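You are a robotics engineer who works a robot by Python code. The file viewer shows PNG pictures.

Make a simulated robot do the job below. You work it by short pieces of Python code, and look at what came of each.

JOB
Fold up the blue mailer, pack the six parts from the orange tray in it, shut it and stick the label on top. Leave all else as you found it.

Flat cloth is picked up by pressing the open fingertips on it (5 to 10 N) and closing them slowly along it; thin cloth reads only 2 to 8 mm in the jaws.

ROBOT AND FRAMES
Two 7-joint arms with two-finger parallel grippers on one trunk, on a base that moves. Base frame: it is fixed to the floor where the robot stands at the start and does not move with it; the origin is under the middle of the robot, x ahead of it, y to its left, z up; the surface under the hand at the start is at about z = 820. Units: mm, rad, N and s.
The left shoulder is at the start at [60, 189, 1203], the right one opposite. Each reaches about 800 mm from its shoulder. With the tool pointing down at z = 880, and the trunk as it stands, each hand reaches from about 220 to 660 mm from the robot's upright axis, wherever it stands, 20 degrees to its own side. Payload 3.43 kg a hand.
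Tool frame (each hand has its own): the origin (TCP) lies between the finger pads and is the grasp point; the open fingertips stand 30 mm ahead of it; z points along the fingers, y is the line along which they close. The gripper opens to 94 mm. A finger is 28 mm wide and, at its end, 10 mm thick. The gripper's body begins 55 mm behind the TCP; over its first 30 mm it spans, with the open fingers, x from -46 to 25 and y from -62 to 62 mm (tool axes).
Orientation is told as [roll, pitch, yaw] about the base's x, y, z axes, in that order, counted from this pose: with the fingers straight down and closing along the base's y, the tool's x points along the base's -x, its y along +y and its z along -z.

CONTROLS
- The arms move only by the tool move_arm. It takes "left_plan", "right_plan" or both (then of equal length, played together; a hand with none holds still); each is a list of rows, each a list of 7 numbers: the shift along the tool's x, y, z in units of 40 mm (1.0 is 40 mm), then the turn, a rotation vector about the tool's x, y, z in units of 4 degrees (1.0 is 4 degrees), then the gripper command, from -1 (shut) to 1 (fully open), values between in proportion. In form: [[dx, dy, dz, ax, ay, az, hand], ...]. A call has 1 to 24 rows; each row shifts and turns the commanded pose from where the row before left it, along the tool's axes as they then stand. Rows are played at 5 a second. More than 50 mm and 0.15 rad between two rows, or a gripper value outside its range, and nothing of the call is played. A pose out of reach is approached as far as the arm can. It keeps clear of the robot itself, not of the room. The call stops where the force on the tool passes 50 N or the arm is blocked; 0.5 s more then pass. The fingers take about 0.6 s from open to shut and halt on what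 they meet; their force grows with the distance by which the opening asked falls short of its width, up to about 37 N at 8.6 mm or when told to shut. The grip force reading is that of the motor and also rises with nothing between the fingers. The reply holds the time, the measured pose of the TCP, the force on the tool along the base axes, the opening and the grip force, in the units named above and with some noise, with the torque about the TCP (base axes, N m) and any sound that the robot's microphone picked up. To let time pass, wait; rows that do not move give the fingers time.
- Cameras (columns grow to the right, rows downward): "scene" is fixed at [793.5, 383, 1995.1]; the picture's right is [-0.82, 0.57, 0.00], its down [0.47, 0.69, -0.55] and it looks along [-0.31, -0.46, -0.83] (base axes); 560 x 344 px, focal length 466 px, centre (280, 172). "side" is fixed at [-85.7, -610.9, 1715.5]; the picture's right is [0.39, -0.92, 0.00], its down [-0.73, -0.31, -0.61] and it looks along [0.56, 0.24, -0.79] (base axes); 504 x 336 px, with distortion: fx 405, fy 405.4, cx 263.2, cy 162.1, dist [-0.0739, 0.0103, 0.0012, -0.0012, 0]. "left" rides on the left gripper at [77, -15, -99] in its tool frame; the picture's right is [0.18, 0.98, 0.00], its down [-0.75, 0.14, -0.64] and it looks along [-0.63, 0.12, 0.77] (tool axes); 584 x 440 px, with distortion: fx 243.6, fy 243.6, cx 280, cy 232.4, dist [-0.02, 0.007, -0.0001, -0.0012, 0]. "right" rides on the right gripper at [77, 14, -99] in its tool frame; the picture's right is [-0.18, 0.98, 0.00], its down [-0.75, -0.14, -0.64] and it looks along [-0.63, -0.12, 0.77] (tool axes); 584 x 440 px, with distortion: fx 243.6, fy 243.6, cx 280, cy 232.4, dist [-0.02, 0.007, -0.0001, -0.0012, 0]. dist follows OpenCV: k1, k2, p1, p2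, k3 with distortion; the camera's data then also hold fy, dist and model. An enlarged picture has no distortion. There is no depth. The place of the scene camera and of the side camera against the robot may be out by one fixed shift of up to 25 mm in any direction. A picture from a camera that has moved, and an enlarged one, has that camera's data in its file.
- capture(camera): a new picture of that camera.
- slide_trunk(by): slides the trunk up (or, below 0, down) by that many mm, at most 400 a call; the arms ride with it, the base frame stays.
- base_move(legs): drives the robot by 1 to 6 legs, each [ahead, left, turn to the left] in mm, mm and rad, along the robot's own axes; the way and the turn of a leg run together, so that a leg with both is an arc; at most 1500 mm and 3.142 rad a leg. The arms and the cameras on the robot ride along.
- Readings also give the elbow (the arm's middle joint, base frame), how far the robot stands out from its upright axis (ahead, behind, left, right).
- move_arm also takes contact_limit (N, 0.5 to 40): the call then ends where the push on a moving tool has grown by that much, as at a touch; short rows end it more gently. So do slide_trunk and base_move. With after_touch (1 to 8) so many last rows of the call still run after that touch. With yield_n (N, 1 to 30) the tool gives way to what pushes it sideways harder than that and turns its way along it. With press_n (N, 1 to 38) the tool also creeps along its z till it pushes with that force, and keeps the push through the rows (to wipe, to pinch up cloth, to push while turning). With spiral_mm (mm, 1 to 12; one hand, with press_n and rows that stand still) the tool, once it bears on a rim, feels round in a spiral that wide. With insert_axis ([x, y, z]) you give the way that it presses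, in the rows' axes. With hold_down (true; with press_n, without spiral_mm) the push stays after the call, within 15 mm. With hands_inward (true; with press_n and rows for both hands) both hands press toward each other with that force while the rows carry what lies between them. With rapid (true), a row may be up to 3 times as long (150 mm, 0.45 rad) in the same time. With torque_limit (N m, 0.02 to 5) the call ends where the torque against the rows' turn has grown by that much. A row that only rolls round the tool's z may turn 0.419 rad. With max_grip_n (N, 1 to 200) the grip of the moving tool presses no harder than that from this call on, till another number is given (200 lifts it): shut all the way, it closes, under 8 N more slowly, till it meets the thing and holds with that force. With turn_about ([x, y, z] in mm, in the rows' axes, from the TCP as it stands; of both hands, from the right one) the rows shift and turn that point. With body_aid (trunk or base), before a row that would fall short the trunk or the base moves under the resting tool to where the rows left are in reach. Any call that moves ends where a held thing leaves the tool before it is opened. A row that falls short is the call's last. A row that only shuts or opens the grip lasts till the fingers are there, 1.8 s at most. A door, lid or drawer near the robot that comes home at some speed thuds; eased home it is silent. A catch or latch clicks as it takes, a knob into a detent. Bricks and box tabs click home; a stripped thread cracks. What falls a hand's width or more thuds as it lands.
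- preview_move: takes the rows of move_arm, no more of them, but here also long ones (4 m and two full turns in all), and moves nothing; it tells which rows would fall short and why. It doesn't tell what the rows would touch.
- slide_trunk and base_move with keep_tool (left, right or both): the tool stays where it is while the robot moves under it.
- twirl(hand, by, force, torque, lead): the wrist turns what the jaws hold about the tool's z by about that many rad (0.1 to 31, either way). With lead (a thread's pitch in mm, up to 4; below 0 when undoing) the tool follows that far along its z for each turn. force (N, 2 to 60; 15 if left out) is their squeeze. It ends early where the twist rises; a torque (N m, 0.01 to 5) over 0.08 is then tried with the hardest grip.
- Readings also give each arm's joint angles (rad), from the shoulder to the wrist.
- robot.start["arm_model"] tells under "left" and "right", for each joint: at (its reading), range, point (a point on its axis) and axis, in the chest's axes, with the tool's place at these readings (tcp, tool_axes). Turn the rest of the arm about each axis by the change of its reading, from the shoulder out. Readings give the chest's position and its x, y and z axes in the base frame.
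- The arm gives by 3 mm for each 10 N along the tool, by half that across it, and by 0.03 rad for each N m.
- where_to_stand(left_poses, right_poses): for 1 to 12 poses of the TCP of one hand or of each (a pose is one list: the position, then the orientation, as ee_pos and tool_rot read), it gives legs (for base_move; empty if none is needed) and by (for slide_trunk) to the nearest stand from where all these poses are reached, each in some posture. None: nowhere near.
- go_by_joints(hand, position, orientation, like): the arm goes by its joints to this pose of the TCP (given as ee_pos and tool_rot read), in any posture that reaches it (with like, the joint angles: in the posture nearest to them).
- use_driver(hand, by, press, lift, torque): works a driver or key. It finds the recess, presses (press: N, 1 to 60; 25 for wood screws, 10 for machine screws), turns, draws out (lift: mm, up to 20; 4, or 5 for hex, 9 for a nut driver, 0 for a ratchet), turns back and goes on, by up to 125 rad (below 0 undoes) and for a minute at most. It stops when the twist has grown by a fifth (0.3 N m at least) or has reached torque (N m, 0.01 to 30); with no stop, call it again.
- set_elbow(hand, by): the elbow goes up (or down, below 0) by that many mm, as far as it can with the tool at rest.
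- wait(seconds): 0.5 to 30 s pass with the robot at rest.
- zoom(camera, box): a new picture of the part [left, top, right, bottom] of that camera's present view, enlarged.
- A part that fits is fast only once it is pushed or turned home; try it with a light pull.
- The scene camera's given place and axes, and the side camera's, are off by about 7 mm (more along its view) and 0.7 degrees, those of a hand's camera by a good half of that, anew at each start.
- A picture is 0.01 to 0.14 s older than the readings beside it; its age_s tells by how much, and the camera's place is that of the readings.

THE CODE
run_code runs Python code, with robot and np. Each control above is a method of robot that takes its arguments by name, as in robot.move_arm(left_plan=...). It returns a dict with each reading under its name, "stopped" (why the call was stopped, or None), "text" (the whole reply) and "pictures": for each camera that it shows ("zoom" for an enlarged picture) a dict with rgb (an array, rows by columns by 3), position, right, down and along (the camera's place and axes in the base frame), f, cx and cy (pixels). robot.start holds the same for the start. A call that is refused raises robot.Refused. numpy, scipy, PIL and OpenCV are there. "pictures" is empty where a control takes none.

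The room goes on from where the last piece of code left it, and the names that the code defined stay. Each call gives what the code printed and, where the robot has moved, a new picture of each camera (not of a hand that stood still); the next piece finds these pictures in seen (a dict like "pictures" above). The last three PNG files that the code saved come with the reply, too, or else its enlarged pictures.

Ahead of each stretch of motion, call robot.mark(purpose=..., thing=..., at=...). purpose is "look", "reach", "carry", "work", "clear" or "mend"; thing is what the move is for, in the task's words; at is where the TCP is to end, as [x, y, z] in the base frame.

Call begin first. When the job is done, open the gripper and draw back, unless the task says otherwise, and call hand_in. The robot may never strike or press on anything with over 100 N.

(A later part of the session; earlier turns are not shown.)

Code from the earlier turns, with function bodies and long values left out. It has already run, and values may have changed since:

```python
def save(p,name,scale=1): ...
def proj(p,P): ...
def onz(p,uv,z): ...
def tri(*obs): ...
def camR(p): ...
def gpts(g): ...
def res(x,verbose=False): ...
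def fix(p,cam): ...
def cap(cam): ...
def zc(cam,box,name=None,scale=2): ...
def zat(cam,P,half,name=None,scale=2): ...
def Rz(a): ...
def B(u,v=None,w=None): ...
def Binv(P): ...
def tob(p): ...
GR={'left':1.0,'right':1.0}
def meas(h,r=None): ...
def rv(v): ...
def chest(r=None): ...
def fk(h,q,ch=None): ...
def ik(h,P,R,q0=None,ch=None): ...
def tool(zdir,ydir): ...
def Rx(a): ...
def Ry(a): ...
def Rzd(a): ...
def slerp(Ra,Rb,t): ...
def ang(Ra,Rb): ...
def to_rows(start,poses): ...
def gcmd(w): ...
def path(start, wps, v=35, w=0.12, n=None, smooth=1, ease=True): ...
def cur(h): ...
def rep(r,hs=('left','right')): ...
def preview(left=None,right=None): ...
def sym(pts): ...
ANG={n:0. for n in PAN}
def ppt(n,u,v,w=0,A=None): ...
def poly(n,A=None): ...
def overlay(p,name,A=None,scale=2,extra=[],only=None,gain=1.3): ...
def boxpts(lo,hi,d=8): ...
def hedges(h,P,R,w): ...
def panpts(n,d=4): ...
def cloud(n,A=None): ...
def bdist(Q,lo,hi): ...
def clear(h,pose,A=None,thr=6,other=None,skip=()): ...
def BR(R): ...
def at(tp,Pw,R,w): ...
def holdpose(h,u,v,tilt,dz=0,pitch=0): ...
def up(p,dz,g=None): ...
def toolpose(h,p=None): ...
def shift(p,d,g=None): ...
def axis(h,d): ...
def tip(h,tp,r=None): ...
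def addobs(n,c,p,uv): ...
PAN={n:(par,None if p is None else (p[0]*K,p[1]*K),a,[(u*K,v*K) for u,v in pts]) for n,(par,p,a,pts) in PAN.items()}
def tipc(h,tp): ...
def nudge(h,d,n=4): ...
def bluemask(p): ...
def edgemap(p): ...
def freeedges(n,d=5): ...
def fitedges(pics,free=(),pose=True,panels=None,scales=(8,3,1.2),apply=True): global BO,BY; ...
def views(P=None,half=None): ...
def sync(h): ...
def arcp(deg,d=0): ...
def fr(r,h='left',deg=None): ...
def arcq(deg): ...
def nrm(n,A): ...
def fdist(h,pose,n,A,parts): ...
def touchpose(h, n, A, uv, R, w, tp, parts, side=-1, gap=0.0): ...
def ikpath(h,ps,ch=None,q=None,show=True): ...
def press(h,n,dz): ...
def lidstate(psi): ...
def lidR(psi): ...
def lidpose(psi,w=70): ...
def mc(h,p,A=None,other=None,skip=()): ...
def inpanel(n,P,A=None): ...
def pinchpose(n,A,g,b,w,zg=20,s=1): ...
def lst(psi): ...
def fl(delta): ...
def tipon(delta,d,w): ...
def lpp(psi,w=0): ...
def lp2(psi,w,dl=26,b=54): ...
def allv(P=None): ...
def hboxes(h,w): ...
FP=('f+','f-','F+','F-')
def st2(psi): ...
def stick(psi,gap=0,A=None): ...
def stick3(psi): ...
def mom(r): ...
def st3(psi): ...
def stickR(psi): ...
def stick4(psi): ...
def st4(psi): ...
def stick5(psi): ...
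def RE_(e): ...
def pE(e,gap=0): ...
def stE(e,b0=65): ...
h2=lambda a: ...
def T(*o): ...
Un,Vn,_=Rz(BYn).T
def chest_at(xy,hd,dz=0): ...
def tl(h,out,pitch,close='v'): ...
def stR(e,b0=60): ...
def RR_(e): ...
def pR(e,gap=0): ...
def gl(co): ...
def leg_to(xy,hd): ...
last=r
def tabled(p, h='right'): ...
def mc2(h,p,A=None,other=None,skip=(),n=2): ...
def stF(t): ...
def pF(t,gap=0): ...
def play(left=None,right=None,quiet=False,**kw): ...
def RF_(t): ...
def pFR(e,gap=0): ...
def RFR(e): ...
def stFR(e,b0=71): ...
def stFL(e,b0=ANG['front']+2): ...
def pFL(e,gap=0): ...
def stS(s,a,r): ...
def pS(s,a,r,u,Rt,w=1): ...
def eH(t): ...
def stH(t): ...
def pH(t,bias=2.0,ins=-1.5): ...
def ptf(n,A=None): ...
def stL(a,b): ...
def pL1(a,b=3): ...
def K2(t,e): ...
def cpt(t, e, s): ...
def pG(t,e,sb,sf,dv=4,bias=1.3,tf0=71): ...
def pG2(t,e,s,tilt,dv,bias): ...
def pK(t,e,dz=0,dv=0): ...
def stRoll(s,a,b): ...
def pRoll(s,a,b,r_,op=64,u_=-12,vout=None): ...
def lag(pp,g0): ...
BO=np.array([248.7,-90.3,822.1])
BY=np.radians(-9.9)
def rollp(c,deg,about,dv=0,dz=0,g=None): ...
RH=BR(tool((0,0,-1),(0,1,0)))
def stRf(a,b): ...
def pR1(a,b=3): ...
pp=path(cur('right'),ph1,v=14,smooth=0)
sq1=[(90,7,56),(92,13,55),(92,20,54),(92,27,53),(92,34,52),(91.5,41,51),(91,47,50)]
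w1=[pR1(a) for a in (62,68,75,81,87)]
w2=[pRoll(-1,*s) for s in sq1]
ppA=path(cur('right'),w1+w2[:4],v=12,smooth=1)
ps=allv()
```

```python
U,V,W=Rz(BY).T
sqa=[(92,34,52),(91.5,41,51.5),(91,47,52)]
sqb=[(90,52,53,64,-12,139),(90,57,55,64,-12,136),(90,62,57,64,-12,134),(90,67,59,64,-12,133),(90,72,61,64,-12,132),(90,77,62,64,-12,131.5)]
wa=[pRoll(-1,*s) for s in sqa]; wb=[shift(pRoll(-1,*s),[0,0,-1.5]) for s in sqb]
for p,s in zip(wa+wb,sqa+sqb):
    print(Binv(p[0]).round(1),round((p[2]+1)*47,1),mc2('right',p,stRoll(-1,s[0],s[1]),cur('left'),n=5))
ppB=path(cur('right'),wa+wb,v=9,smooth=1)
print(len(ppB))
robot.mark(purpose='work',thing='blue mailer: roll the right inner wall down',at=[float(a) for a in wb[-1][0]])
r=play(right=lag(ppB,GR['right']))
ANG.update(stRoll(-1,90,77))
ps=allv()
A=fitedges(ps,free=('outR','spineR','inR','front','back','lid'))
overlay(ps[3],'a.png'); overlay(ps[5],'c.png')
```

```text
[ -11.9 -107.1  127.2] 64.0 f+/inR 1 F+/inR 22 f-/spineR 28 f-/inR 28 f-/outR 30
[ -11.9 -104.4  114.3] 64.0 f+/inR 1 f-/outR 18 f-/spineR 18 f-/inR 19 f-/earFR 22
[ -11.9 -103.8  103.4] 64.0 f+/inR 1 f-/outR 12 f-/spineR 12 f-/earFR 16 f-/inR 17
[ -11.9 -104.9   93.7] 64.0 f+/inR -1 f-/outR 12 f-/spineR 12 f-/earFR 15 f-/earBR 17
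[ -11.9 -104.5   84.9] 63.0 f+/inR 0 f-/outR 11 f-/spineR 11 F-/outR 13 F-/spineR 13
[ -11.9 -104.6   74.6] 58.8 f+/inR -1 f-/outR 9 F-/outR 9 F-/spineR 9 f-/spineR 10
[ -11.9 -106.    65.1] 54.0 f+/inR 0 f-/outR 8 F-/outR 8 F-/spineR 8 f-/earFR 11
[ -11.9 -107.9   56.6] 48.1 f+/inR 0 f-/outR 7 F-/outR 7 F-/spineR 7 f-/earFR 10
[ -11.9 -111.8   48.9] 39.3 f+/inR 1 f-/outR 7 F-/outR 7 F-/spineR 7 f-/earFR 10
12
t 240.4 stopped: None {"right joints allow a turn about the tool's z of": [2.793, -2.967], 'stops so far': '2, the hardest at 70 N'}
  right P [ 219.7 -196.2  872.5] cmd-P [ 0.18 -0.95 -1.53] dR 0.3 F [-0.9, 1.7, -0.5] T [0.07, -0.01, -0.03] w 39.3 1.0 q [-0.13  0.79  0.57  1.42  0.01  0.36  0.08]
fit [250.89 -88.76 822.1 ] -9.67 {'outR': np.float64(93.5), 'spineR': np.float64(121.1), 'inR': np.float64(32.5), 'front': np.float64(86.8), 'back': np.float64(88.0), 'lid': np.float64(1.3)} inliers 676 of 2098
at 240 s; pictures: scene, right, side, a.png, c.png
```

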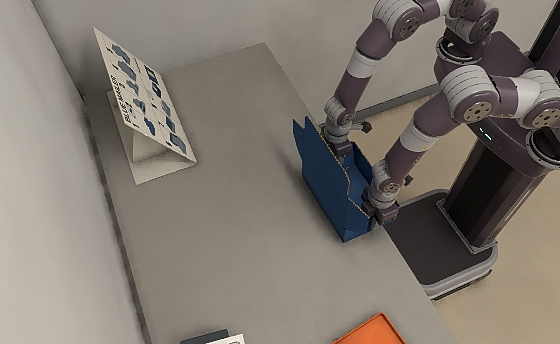

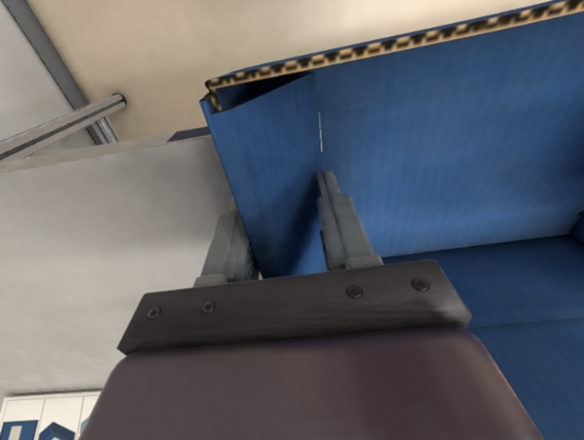

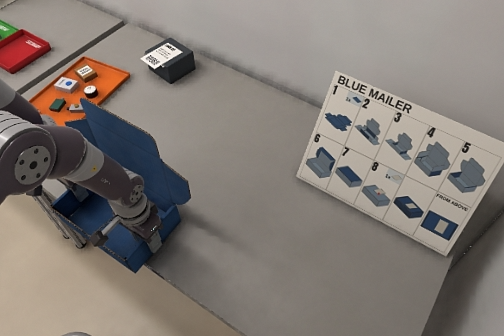

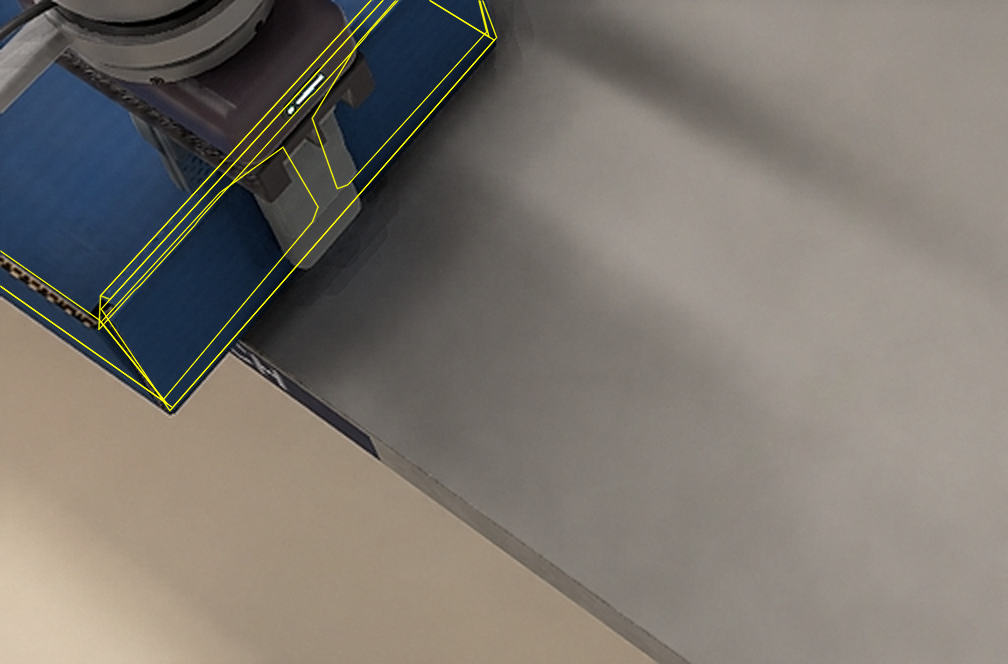

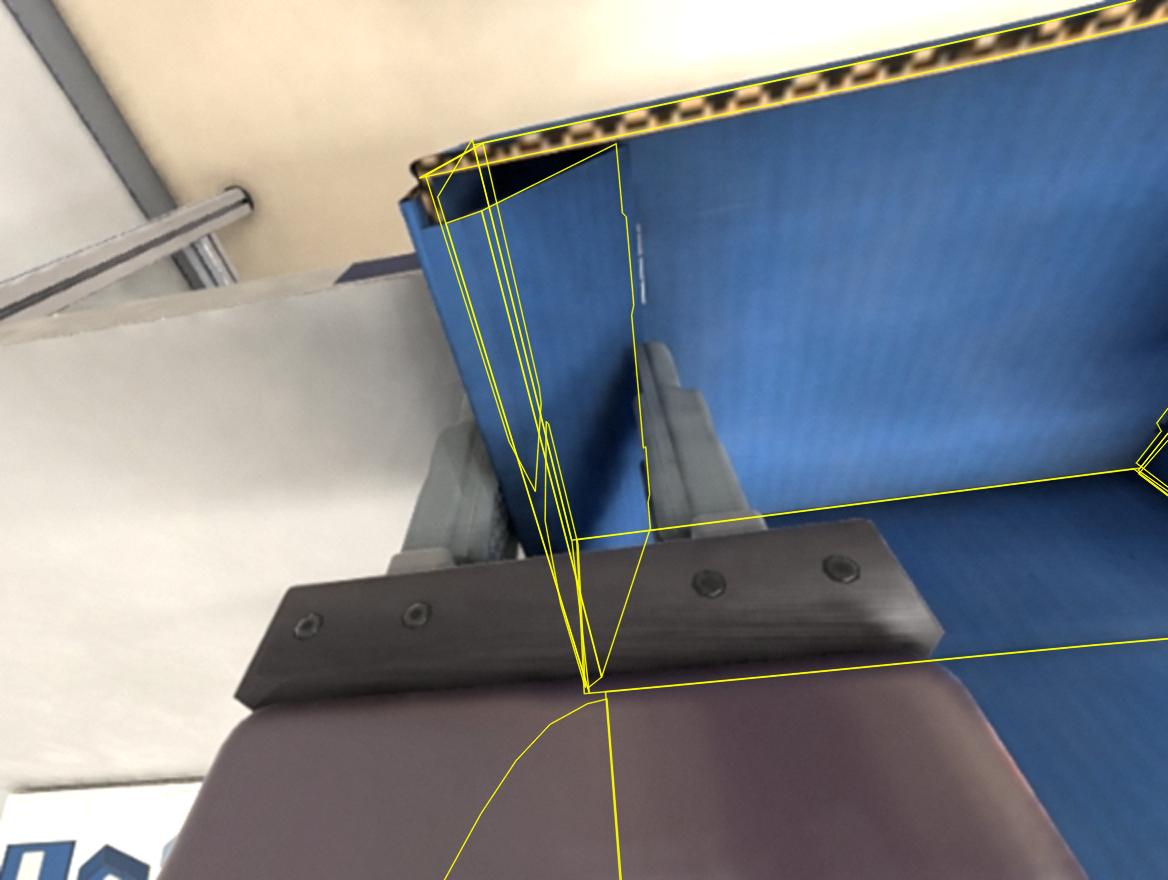

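```python
ANG.update(stRoll(-1,90,77)); U,V,W=Rz(BY).T
c=cur('right'); print(Binv(c[0]))
def pv(v,w,op): return (B(-12,v,w),RH,gcmd(op))
rows=[pv(-113,45,36),pv(-115.5,43,31),pv(-118,43,25.5),pv(-120.3,43,20),pv(-121.5,43,14),pv(-122,43,6),pv(-122,43,0)]
robot.mark(purpose='work',thing='blue mailer: press the right inner wall out against the ears',at=[float(a) for a in rows[-1][0]])
r=play(right=lag(rows,GR['right']))
ANG.update(stRoll(-1,90,88))
p=cap('right'); overlay(p,'c.png'); 
z=zat('right',B(-40,-115,10),90,'a.png')
z2=zat('left',B(0,-115,10),70,'b.png')
```

```text
[ -12.35 -112.06   48.87]
t 242.5 stopped: None {'left_mean force': [0.16, -0.36, 3.9], 'right_mean force': [-1.06, -0.36, 12.46], "right joints allow a turn about the tool's z of": [2.967, -2.967], 'stops so far': '2, the hardest at 70 N'}
  right P [ 220.5 -207.5  869.3] cmd-P [-1.94  0.49 -4.2 ] dR 0.9 F [-1.6, -1.9, 11.9] T [0.46, -0.25, -0.02] w 15.0 36.5 q [-0.1   0.8   0.57  1.41  0.04  0.35  0.03]
at 242 s; pictures: scene, right, side, c.png, a.png, b.png
```

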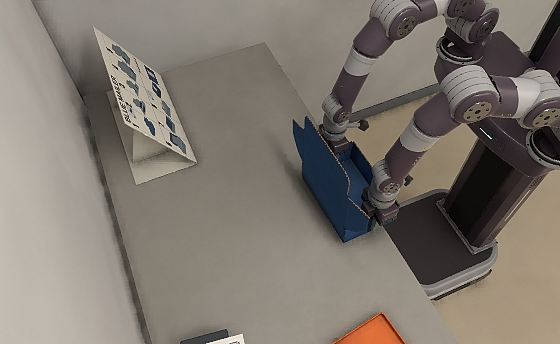

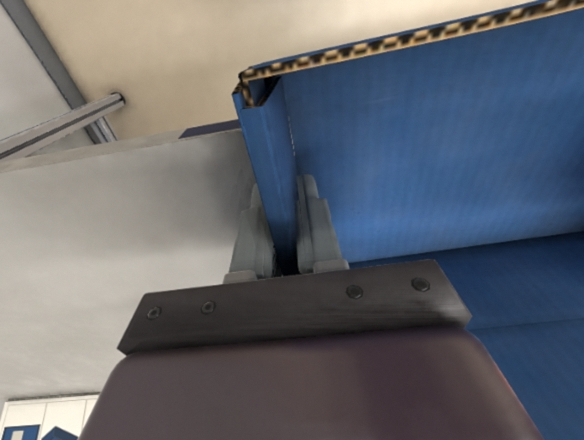

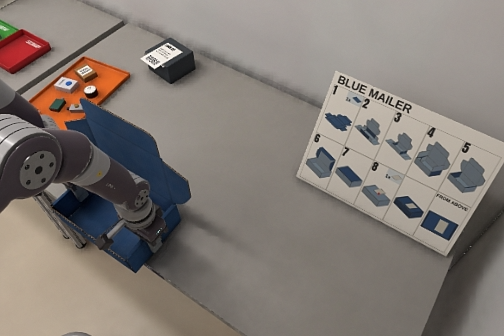

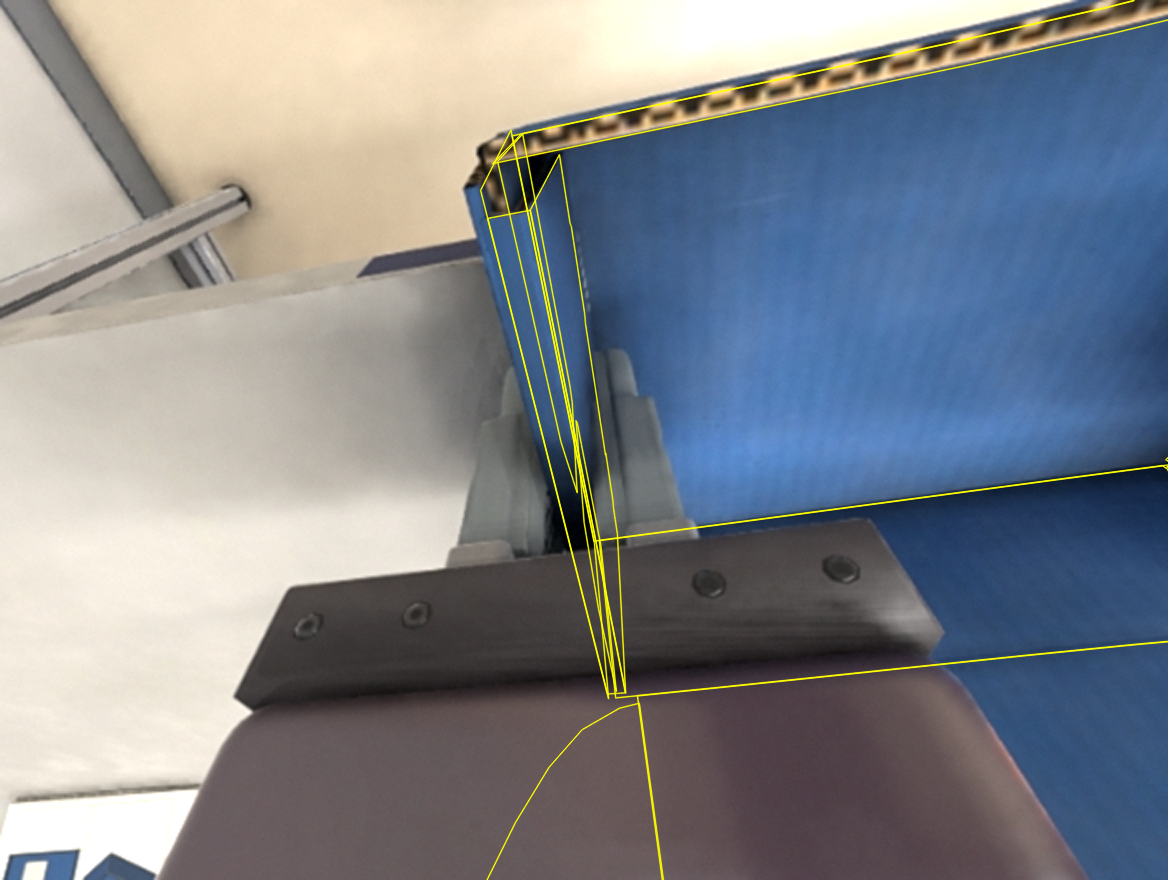

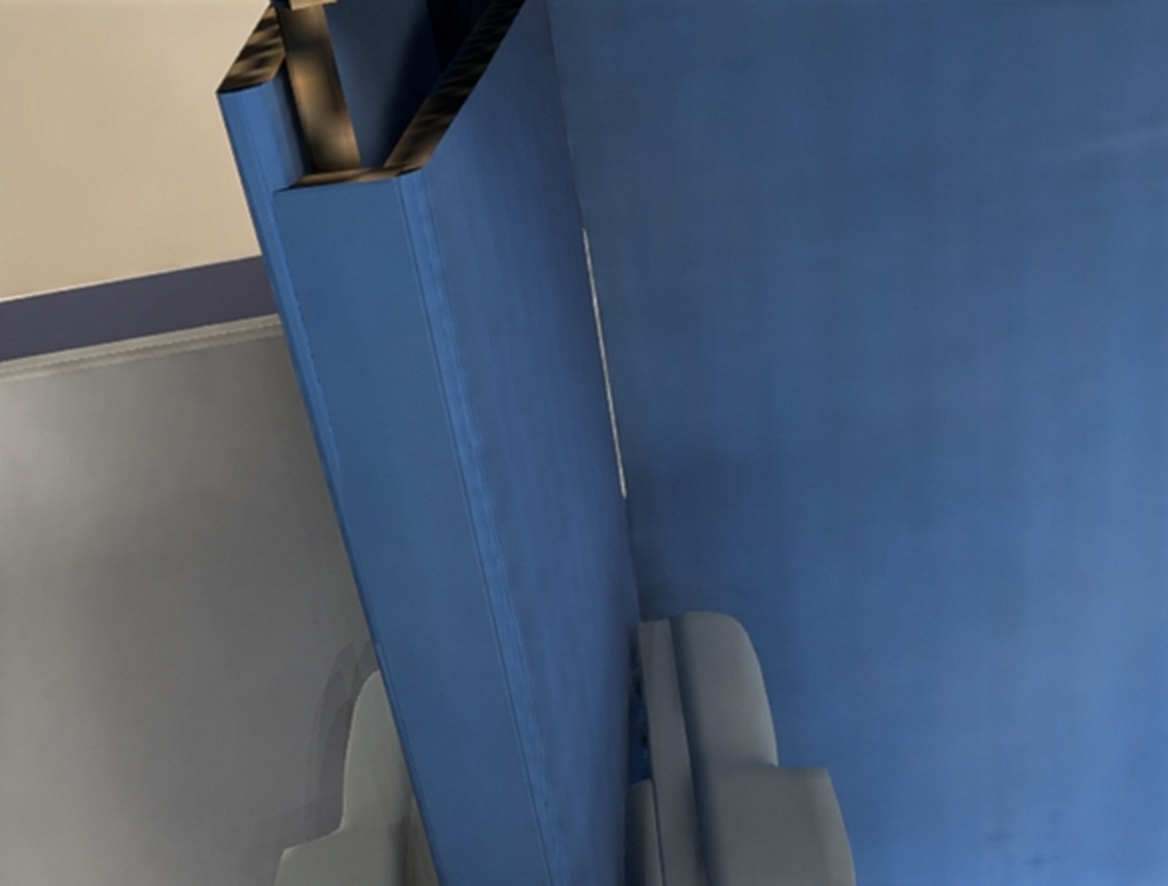

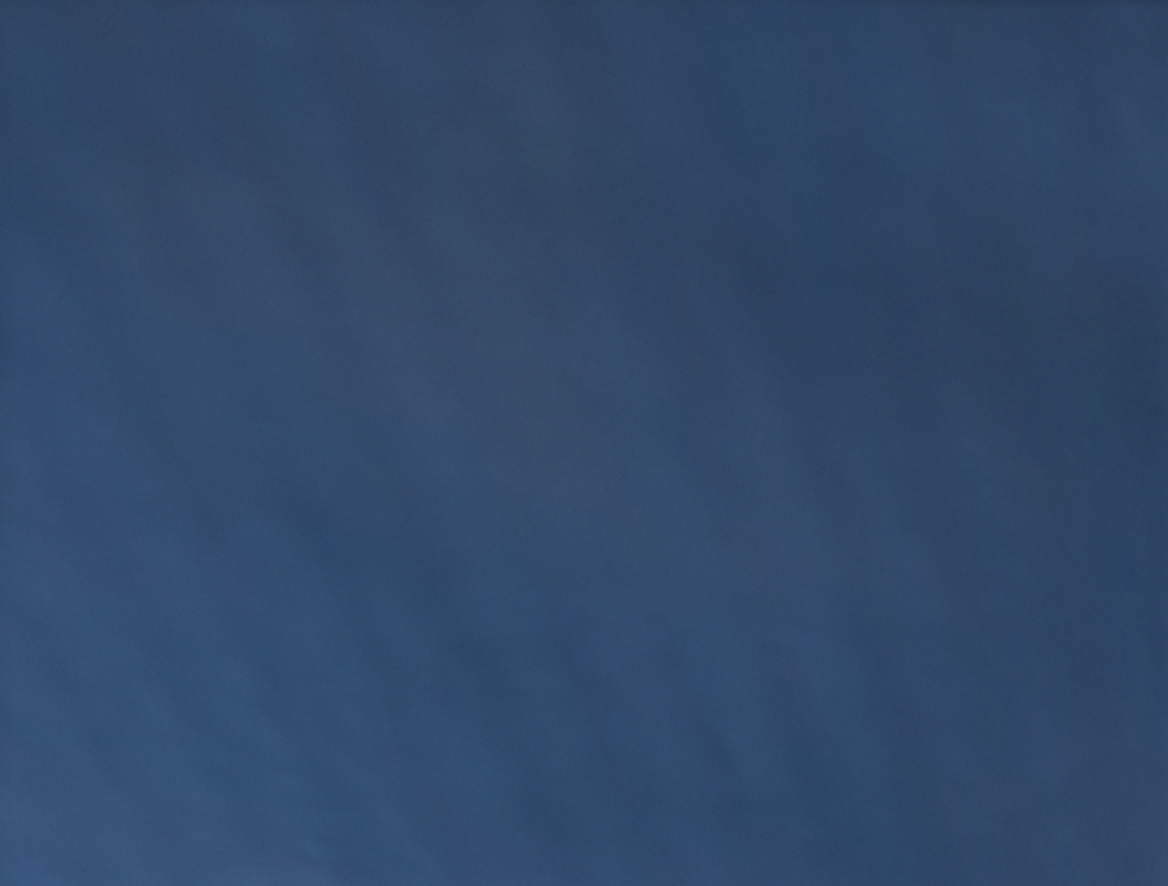

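```python
c=cur('right'); print(Binv(meas('right')[0]))
rows=[rollp(c,-d,(0,0,-22),dv,dz) for d,dv,dz in [(0.7,0,1.0),(1.6,-0.2,1.8),(2.6,-0.4,2.0),(3.6,-0.5,2.0),(4.2,-0.5,2.0)]]
r=play(right=rows+[rows[-1]]*2)
print(Binv(meas('right')[0]))
z=zat('right',B(-40,-115,10),90,'a.png')
```

```text
[ -10.   -122.15   47.2 ]
t 243.9 stopped: None {'left_mean force': [-0.4, -1.79, 4.36], 'right_mean force': [0.37, 2.68, 2.63], "right joints allow a turn about the tool's z of": [2.793, -3.316], 'stops so far': '2, the hardest at 70 N'}
  right P [ 219.4 -209.5  869.1] cmd-P [-1.2   0.41 -1.94] dR 1.9 F [0.7, 3.1, 3.4] T [1.0, -0.25, -0.01] w 13.4 37.4 q [-0.12  0.79  0.58  1.41 -0.12  0.36  0.2 ]
[ -10.75 -124.31   47.  ]
at 244 s; pictures: scene, right, side, a.png
```

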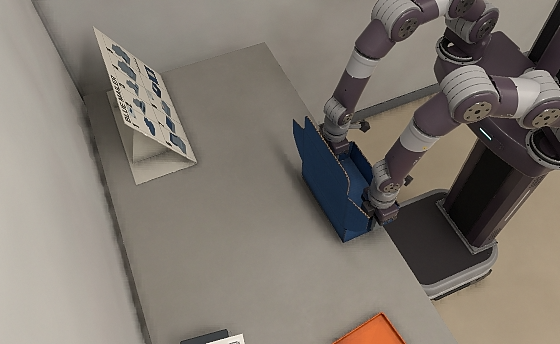

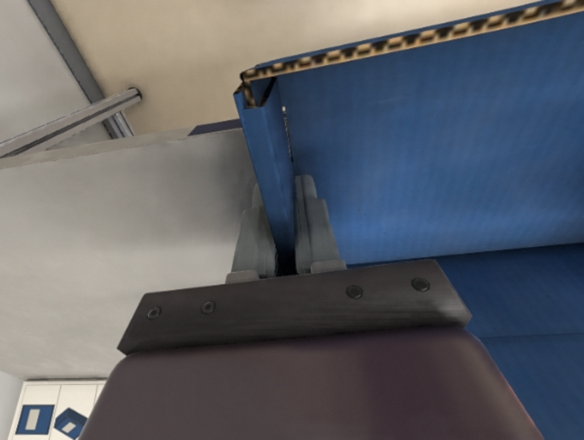

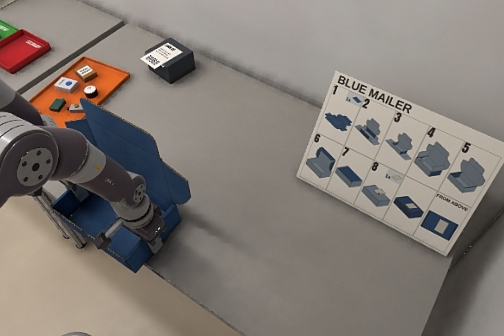

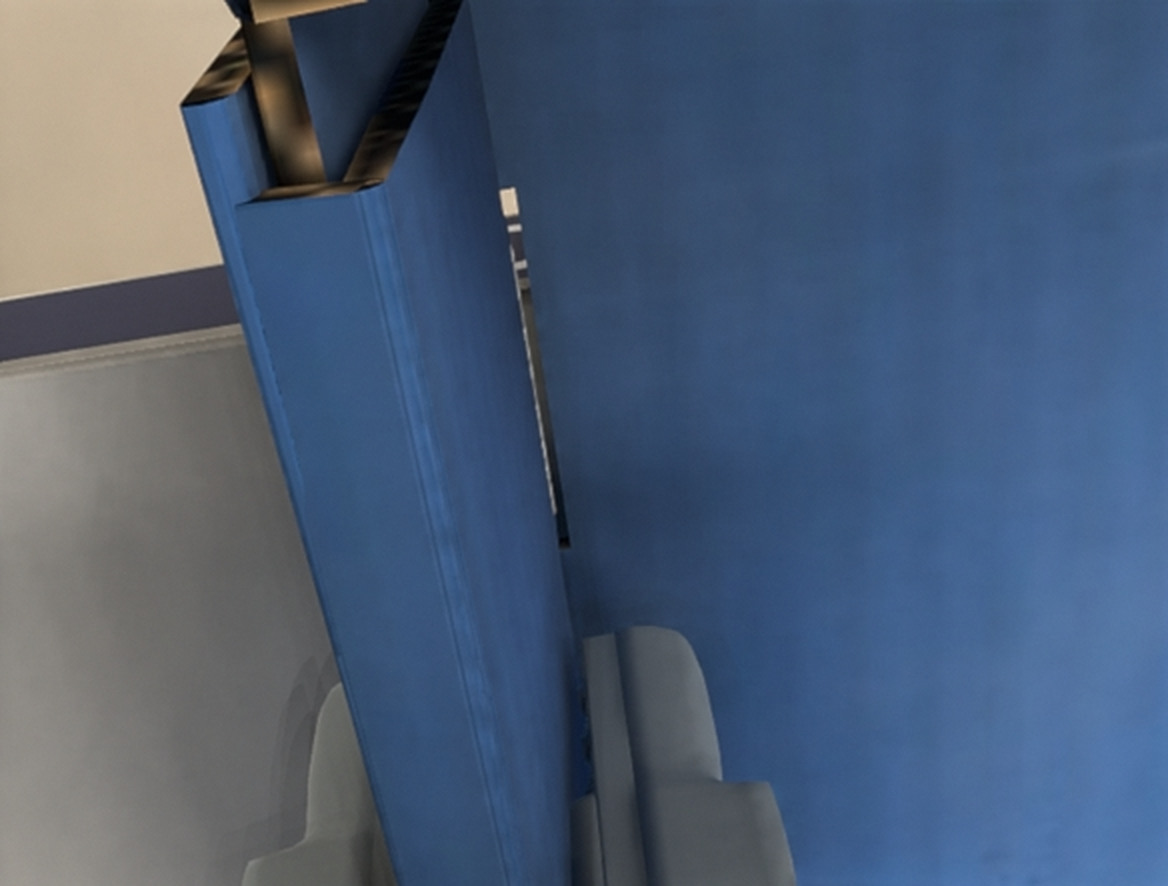

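```python
c=cur('right')
robot.mark(purpose='work',thing='blue mailer: press the right wall down till its tabs click',at=[float(a) for a in c[0]-[0,0,5]])
rows=[c]+[rollp(c,-d,(0,0,-22),0,dz) for d,dz in [(0,-1),(0,-2.5),(0,-4),(0,-5)]]
r=play(right=rows+[rows[-1]]*2,max_grip_n=10)
print(r['text'][-600:])
print(Binv(meas('right')[0]))
z=zat('right',B(-40,-115,10),90,'a.png')
```

```text
t 245.4 stopped: None {'left_mean force': [1.32, -0.48, 3.78], 'right_mean force': [-3.17, -2.17, 13.28], "right joints allow a turn about the tool's z of": [2.793, -3.316], 'heard': 'click, click', 'stops so far': '2, the hardest at 70 N'}
  right P [ 217.6 -209.   866.9] cmd-P [ 0.6  -0.09 -4.74] dR 0.9 F [-3.2, -2.9, 13.8] T [0.32, -0.1, 0.0] w 14.8 10.7 q [-0.13  0.8   0.58  1.4  -0.17  0.37  0.25]
e: [-3.17, -2.17, 13.28]
right_ft_torque: [0.32, -0.1, 0.0]
right_gripper_width: 14.8
right_grasp_force: 10.7
right_joint angles: [-0.131, 0.803, 0.579, 1.396, -0.168, 0.368, 0.253]
right_elbow: [90.5, -189.8, 1315.6]
right joints allow a turn about the tool's z of: [2.793, -3.316]
trunk travel left (down, up): [-780.0, 210.0]
robot x, y, heading: [-207.1, 30.5, -0.198]
stands out: [512.0, 261.0, 267.0, 263.0]
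chest position: [-205.8, 27.9, 1207.4]
chest axes: [[0.9798, -0.1998, -0.0006], [0.1998, 0.9798, 0.0003], [0.0005, -0.0005, 1.0]]
heard: click, click
stops so far: 2, the hardest at 70 N
[ -12.61 -124.12   44.8 ]
at 245 s; pictures: scene, side, a.png
```

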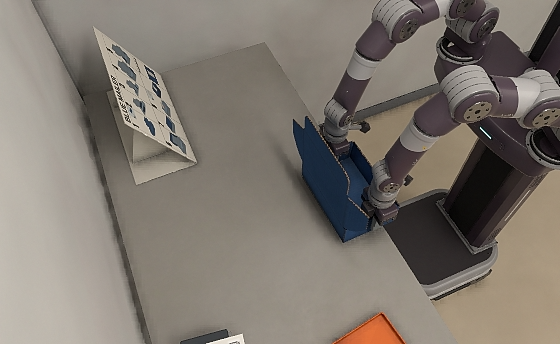

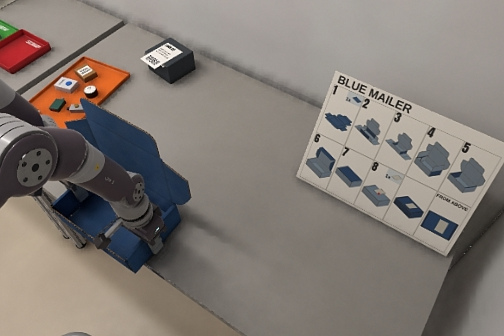

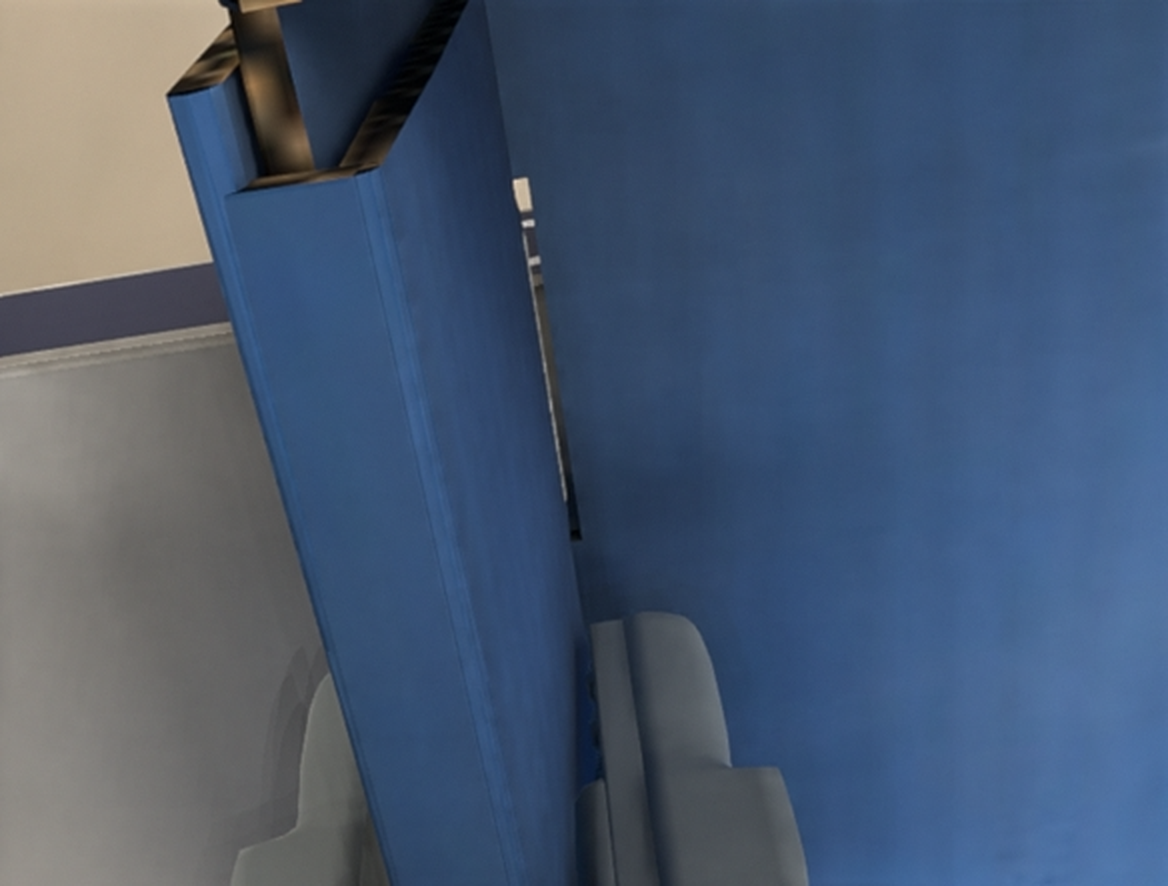

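```python
ANG.update(outR=90,spineR=90,inR=90,earFR=90,earBR=90)
def TB(a,b,z): return np.array([*( (a+214)*np.array(Un[:2])+b*np.array(Vn[:2])),z])
def Tinv(P): P=np.array(P,float); return np.array([P[:2]@np.array(Un[:2])-214,P[:2]@np.array(Vn[:2]),P[2]])
s1=zat('side',[570,340,840],62,'a.png')
s2=zat('side',[800,110,880],42,'b.png')
s3=cap('left'); save(s3,'c.png',2)
print(Tinv(BO), Tinv([*last['robot x, y, heading'][:2],0]))
```

```text
[ 49.42 -37.88 822.1 ] [-423.06  -10.67    0.  ]
at 245 s; pictures: a.png, b.png, c.png
```

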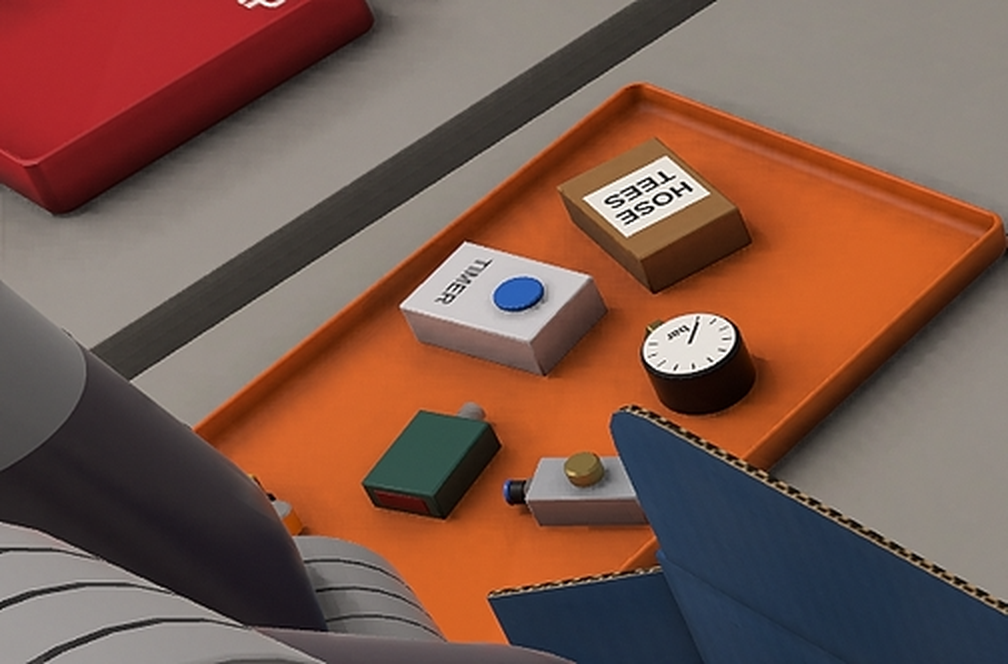

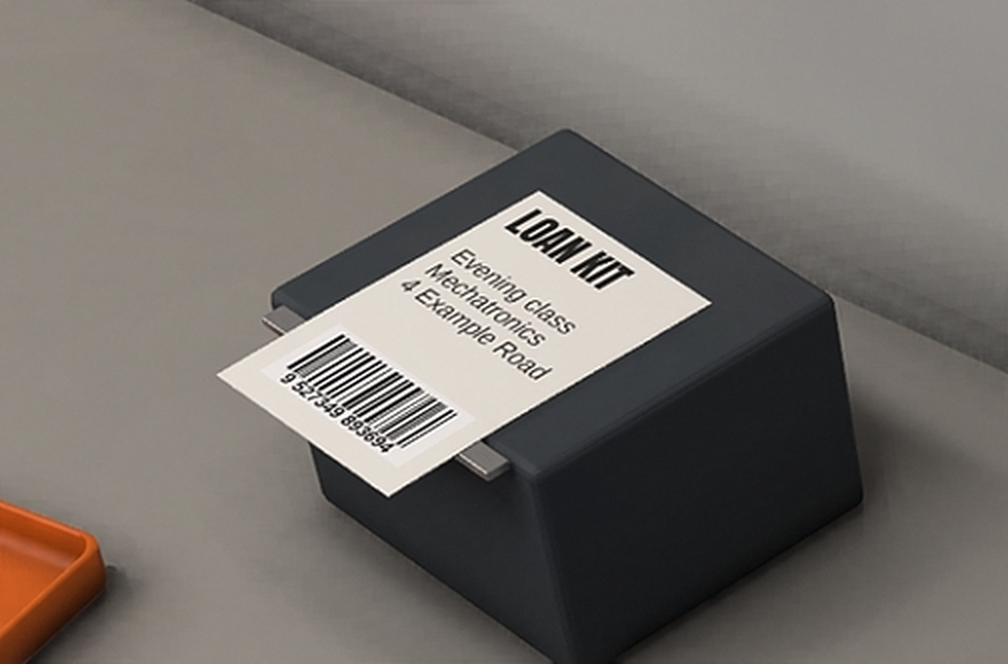

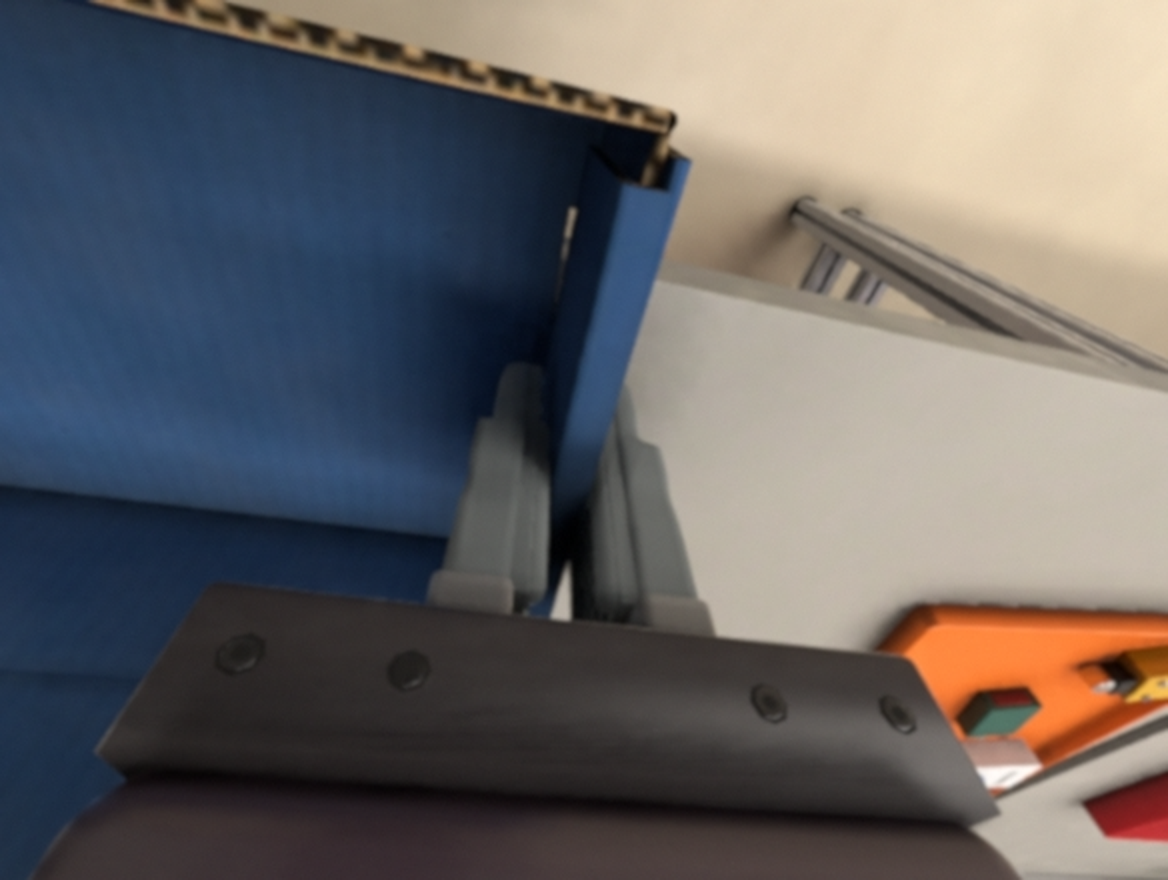

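```python
print('leg foot',Tinv(onz(s3,np.array([797,210])/2,0)),Tinv(onz(s3,np.array([852,215])/2,0)))
for uv in [(640,85),(995,212),(1008,240)]: print('tray',Tinv(onz(s1,np.array(uv)/2,835)))
print('tray near',Tinv(onz(s3,np.array([925,606])/2,835)))
for uv in [(862,502),(323,495),(560,668)]: print('disp',Tinv(onz(s2,np.array(uv)/2,820.4)))
t1=zc('scene',[160,270,280,344],'a.png',2)
t2=zc('scene',[300,270,420,344],'b.png',2)
t3=zc('scene',[330,120,560,344],'c.png',2)
```

```text
leg foot [ 51.71 543.27   0.  ] [ 36.68 647.61   0.  ]
tray [425.51 541.92 835.  ]
tray [454.29 349.02 835.  ]
tray [444.46 331.11 835.  ]
tray near [112.13 282.45 835.  ]
disp [603.93 188.03 820.4 ]
disp [515.54 319.87 820.4 ]
disp [498.78 211.17 820.4 ]
at 245 s; pictures: a.png, b.png, c.png
```

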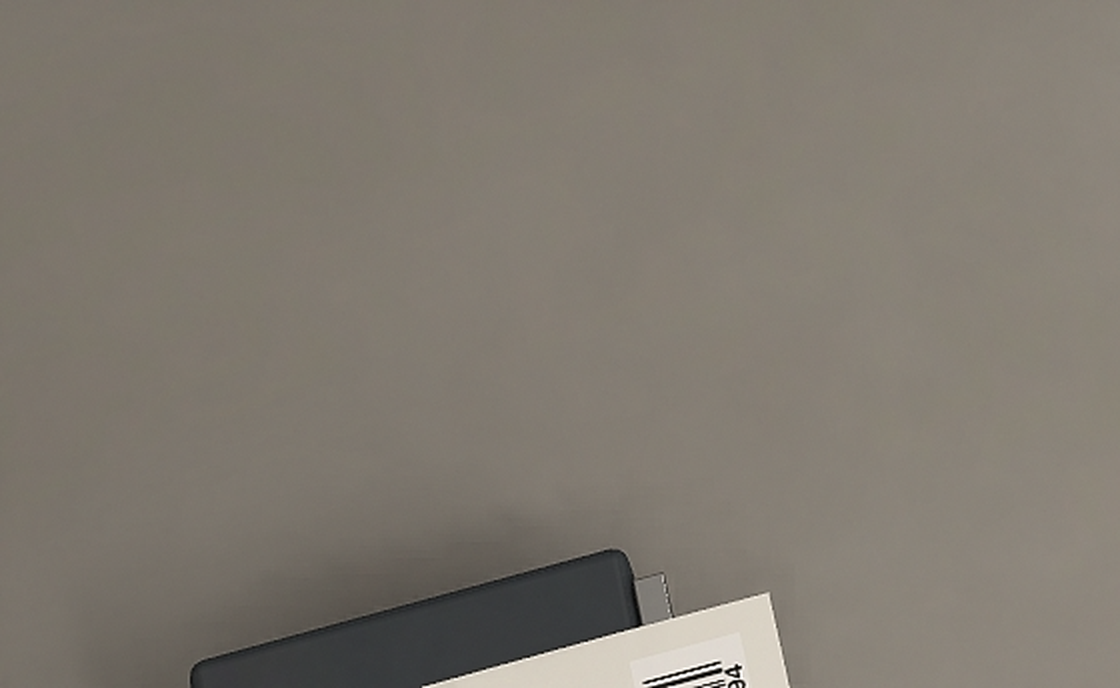

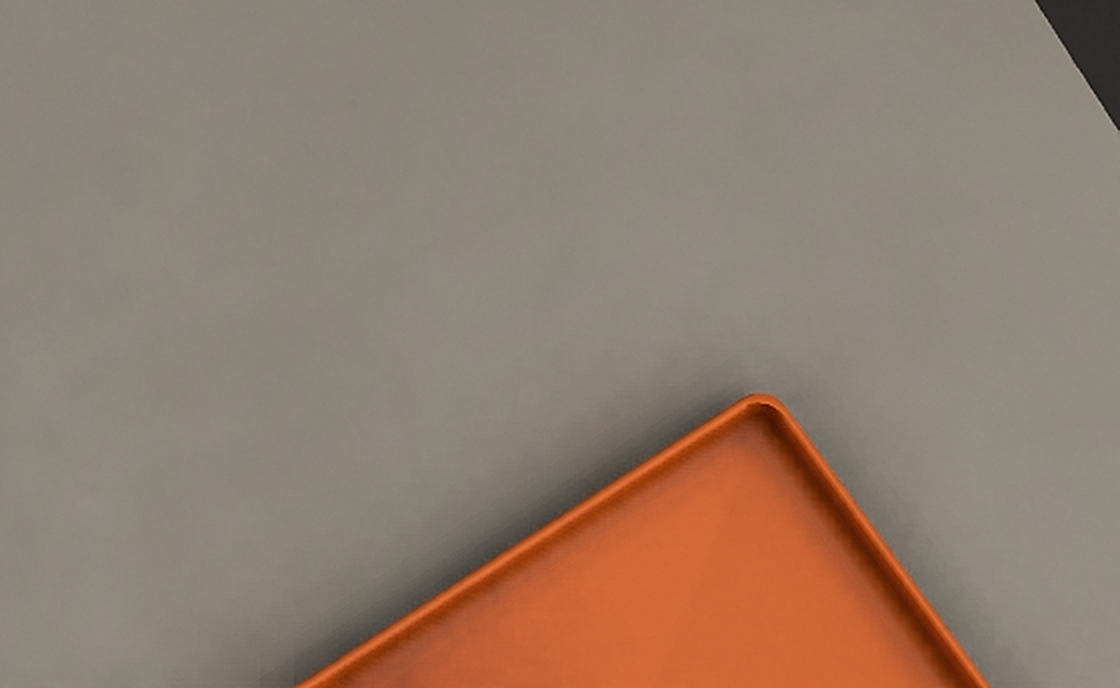

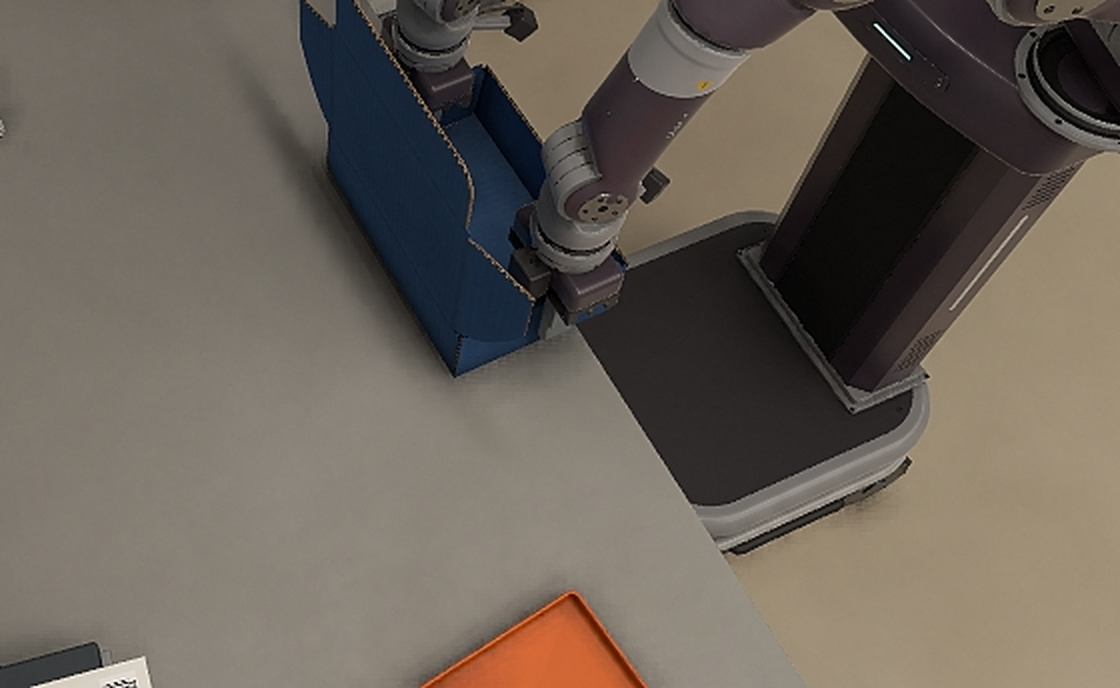

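```python
def TT(*o):
    P,e=tri(*[(p,np.array(uv)/2) for p,uv in o]); return Tinv(P).round(1),np.round(e,1)
print('label near right',TT((s2,(388,496)),(t1,(769,592))))
print('peel plate corner',TT((s2,(491,474)),(t1,(664,573))))
print('disp back right top',TT((s2,(832,300)),(t1,(195,665))))
zl=TT((s2,(388,496)),(t1,(769,592)))[0][2]
for uv in [(217,375),(388,496),(712,303),(539,191)]: print(Tinv(onz(s2,np.array(uv)/2,zl)).round(1))
print('tray corner',TT((s3,(925,606)),(t2,(760,396))))
def oz(p,uv,z): return Tinv(onz(p,np.array(uv)/2,z)).round(1)
def height(p,bot,top,z0=823):
    P=onz(p,np.array(bot)/2,z0); zs=np.arange(z0,z0+80,0.25); d=np.linalg.norm(proj(p,np.array([[P[0],P[1],z] for z in zs]))*2-np.array(top),axis=1); return zs[d.argmin()],d.min().round(1)
for n,bot,top,cs in [('carton',(654,293),(639,261),[(557,187),(639,261),(739,211),(657,138)]),('timer',(543,376),(530,343),[(400,307),(530,343),(595,279),(467,242)]),('sensor',(444,518),(436,498),[(362,483),(436,498),(490,425),(420,409)]),('valve',(538,526),(526,501),[(526,501),(641,500),(541,458)])]:
    z,e=height(s1,bot,top); Q=np.array([oz(s1,c,z) for c in cs]); print(n,z-823,e,Q[:,:2].tolist(),np.linalg.norm(Q-np.roll(Q,-1,0),axis=1).round(1))
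```

```text
label near right (array([467.9, 228.2, 894.5]), array([0.2, 0.2]))
peel plate corner (array([490.6, 212.8, 893.7]), array([0.9, 0.9]))
disp back right top (array([603.4, 187.5, 892.5]), array([0.3, 0.3]))
[478.9 302.7 894.5]
[468.1 228.1 894.5]
[581.5 212.2 894.5]
[592.2 287.2 894.5]
tray corner (array([127. , 299.8, 823.3]), array([1.9, 1.9]))
carton 17.75 0.7 [[354.4, 508.3], [342.3, 441.8], [388.3, 432.4], [401.1, 499.3]] [67.6 47.  68.1 47.6]
timer 17.5 3.0 [[266.8, 500.1], [282.9, 438.5], [324.4, 448.1], [309.2, 510.8]] [63.7 42.6 64.5 43.7]
sensor 10.5 2.7 [[194.7, 435.2], [206.0, 404.3], [245.3, 420.7], [235.2, 451.4]] [32.9 42.6 32.3 43.6]
valve 13.75 1.0 [[223.6, 370.3], [249.7, 333.7], [242.9, 384.9]] [45.  51.6 24.2]
at 245 s; pictures: none, as the robot has not moved
```

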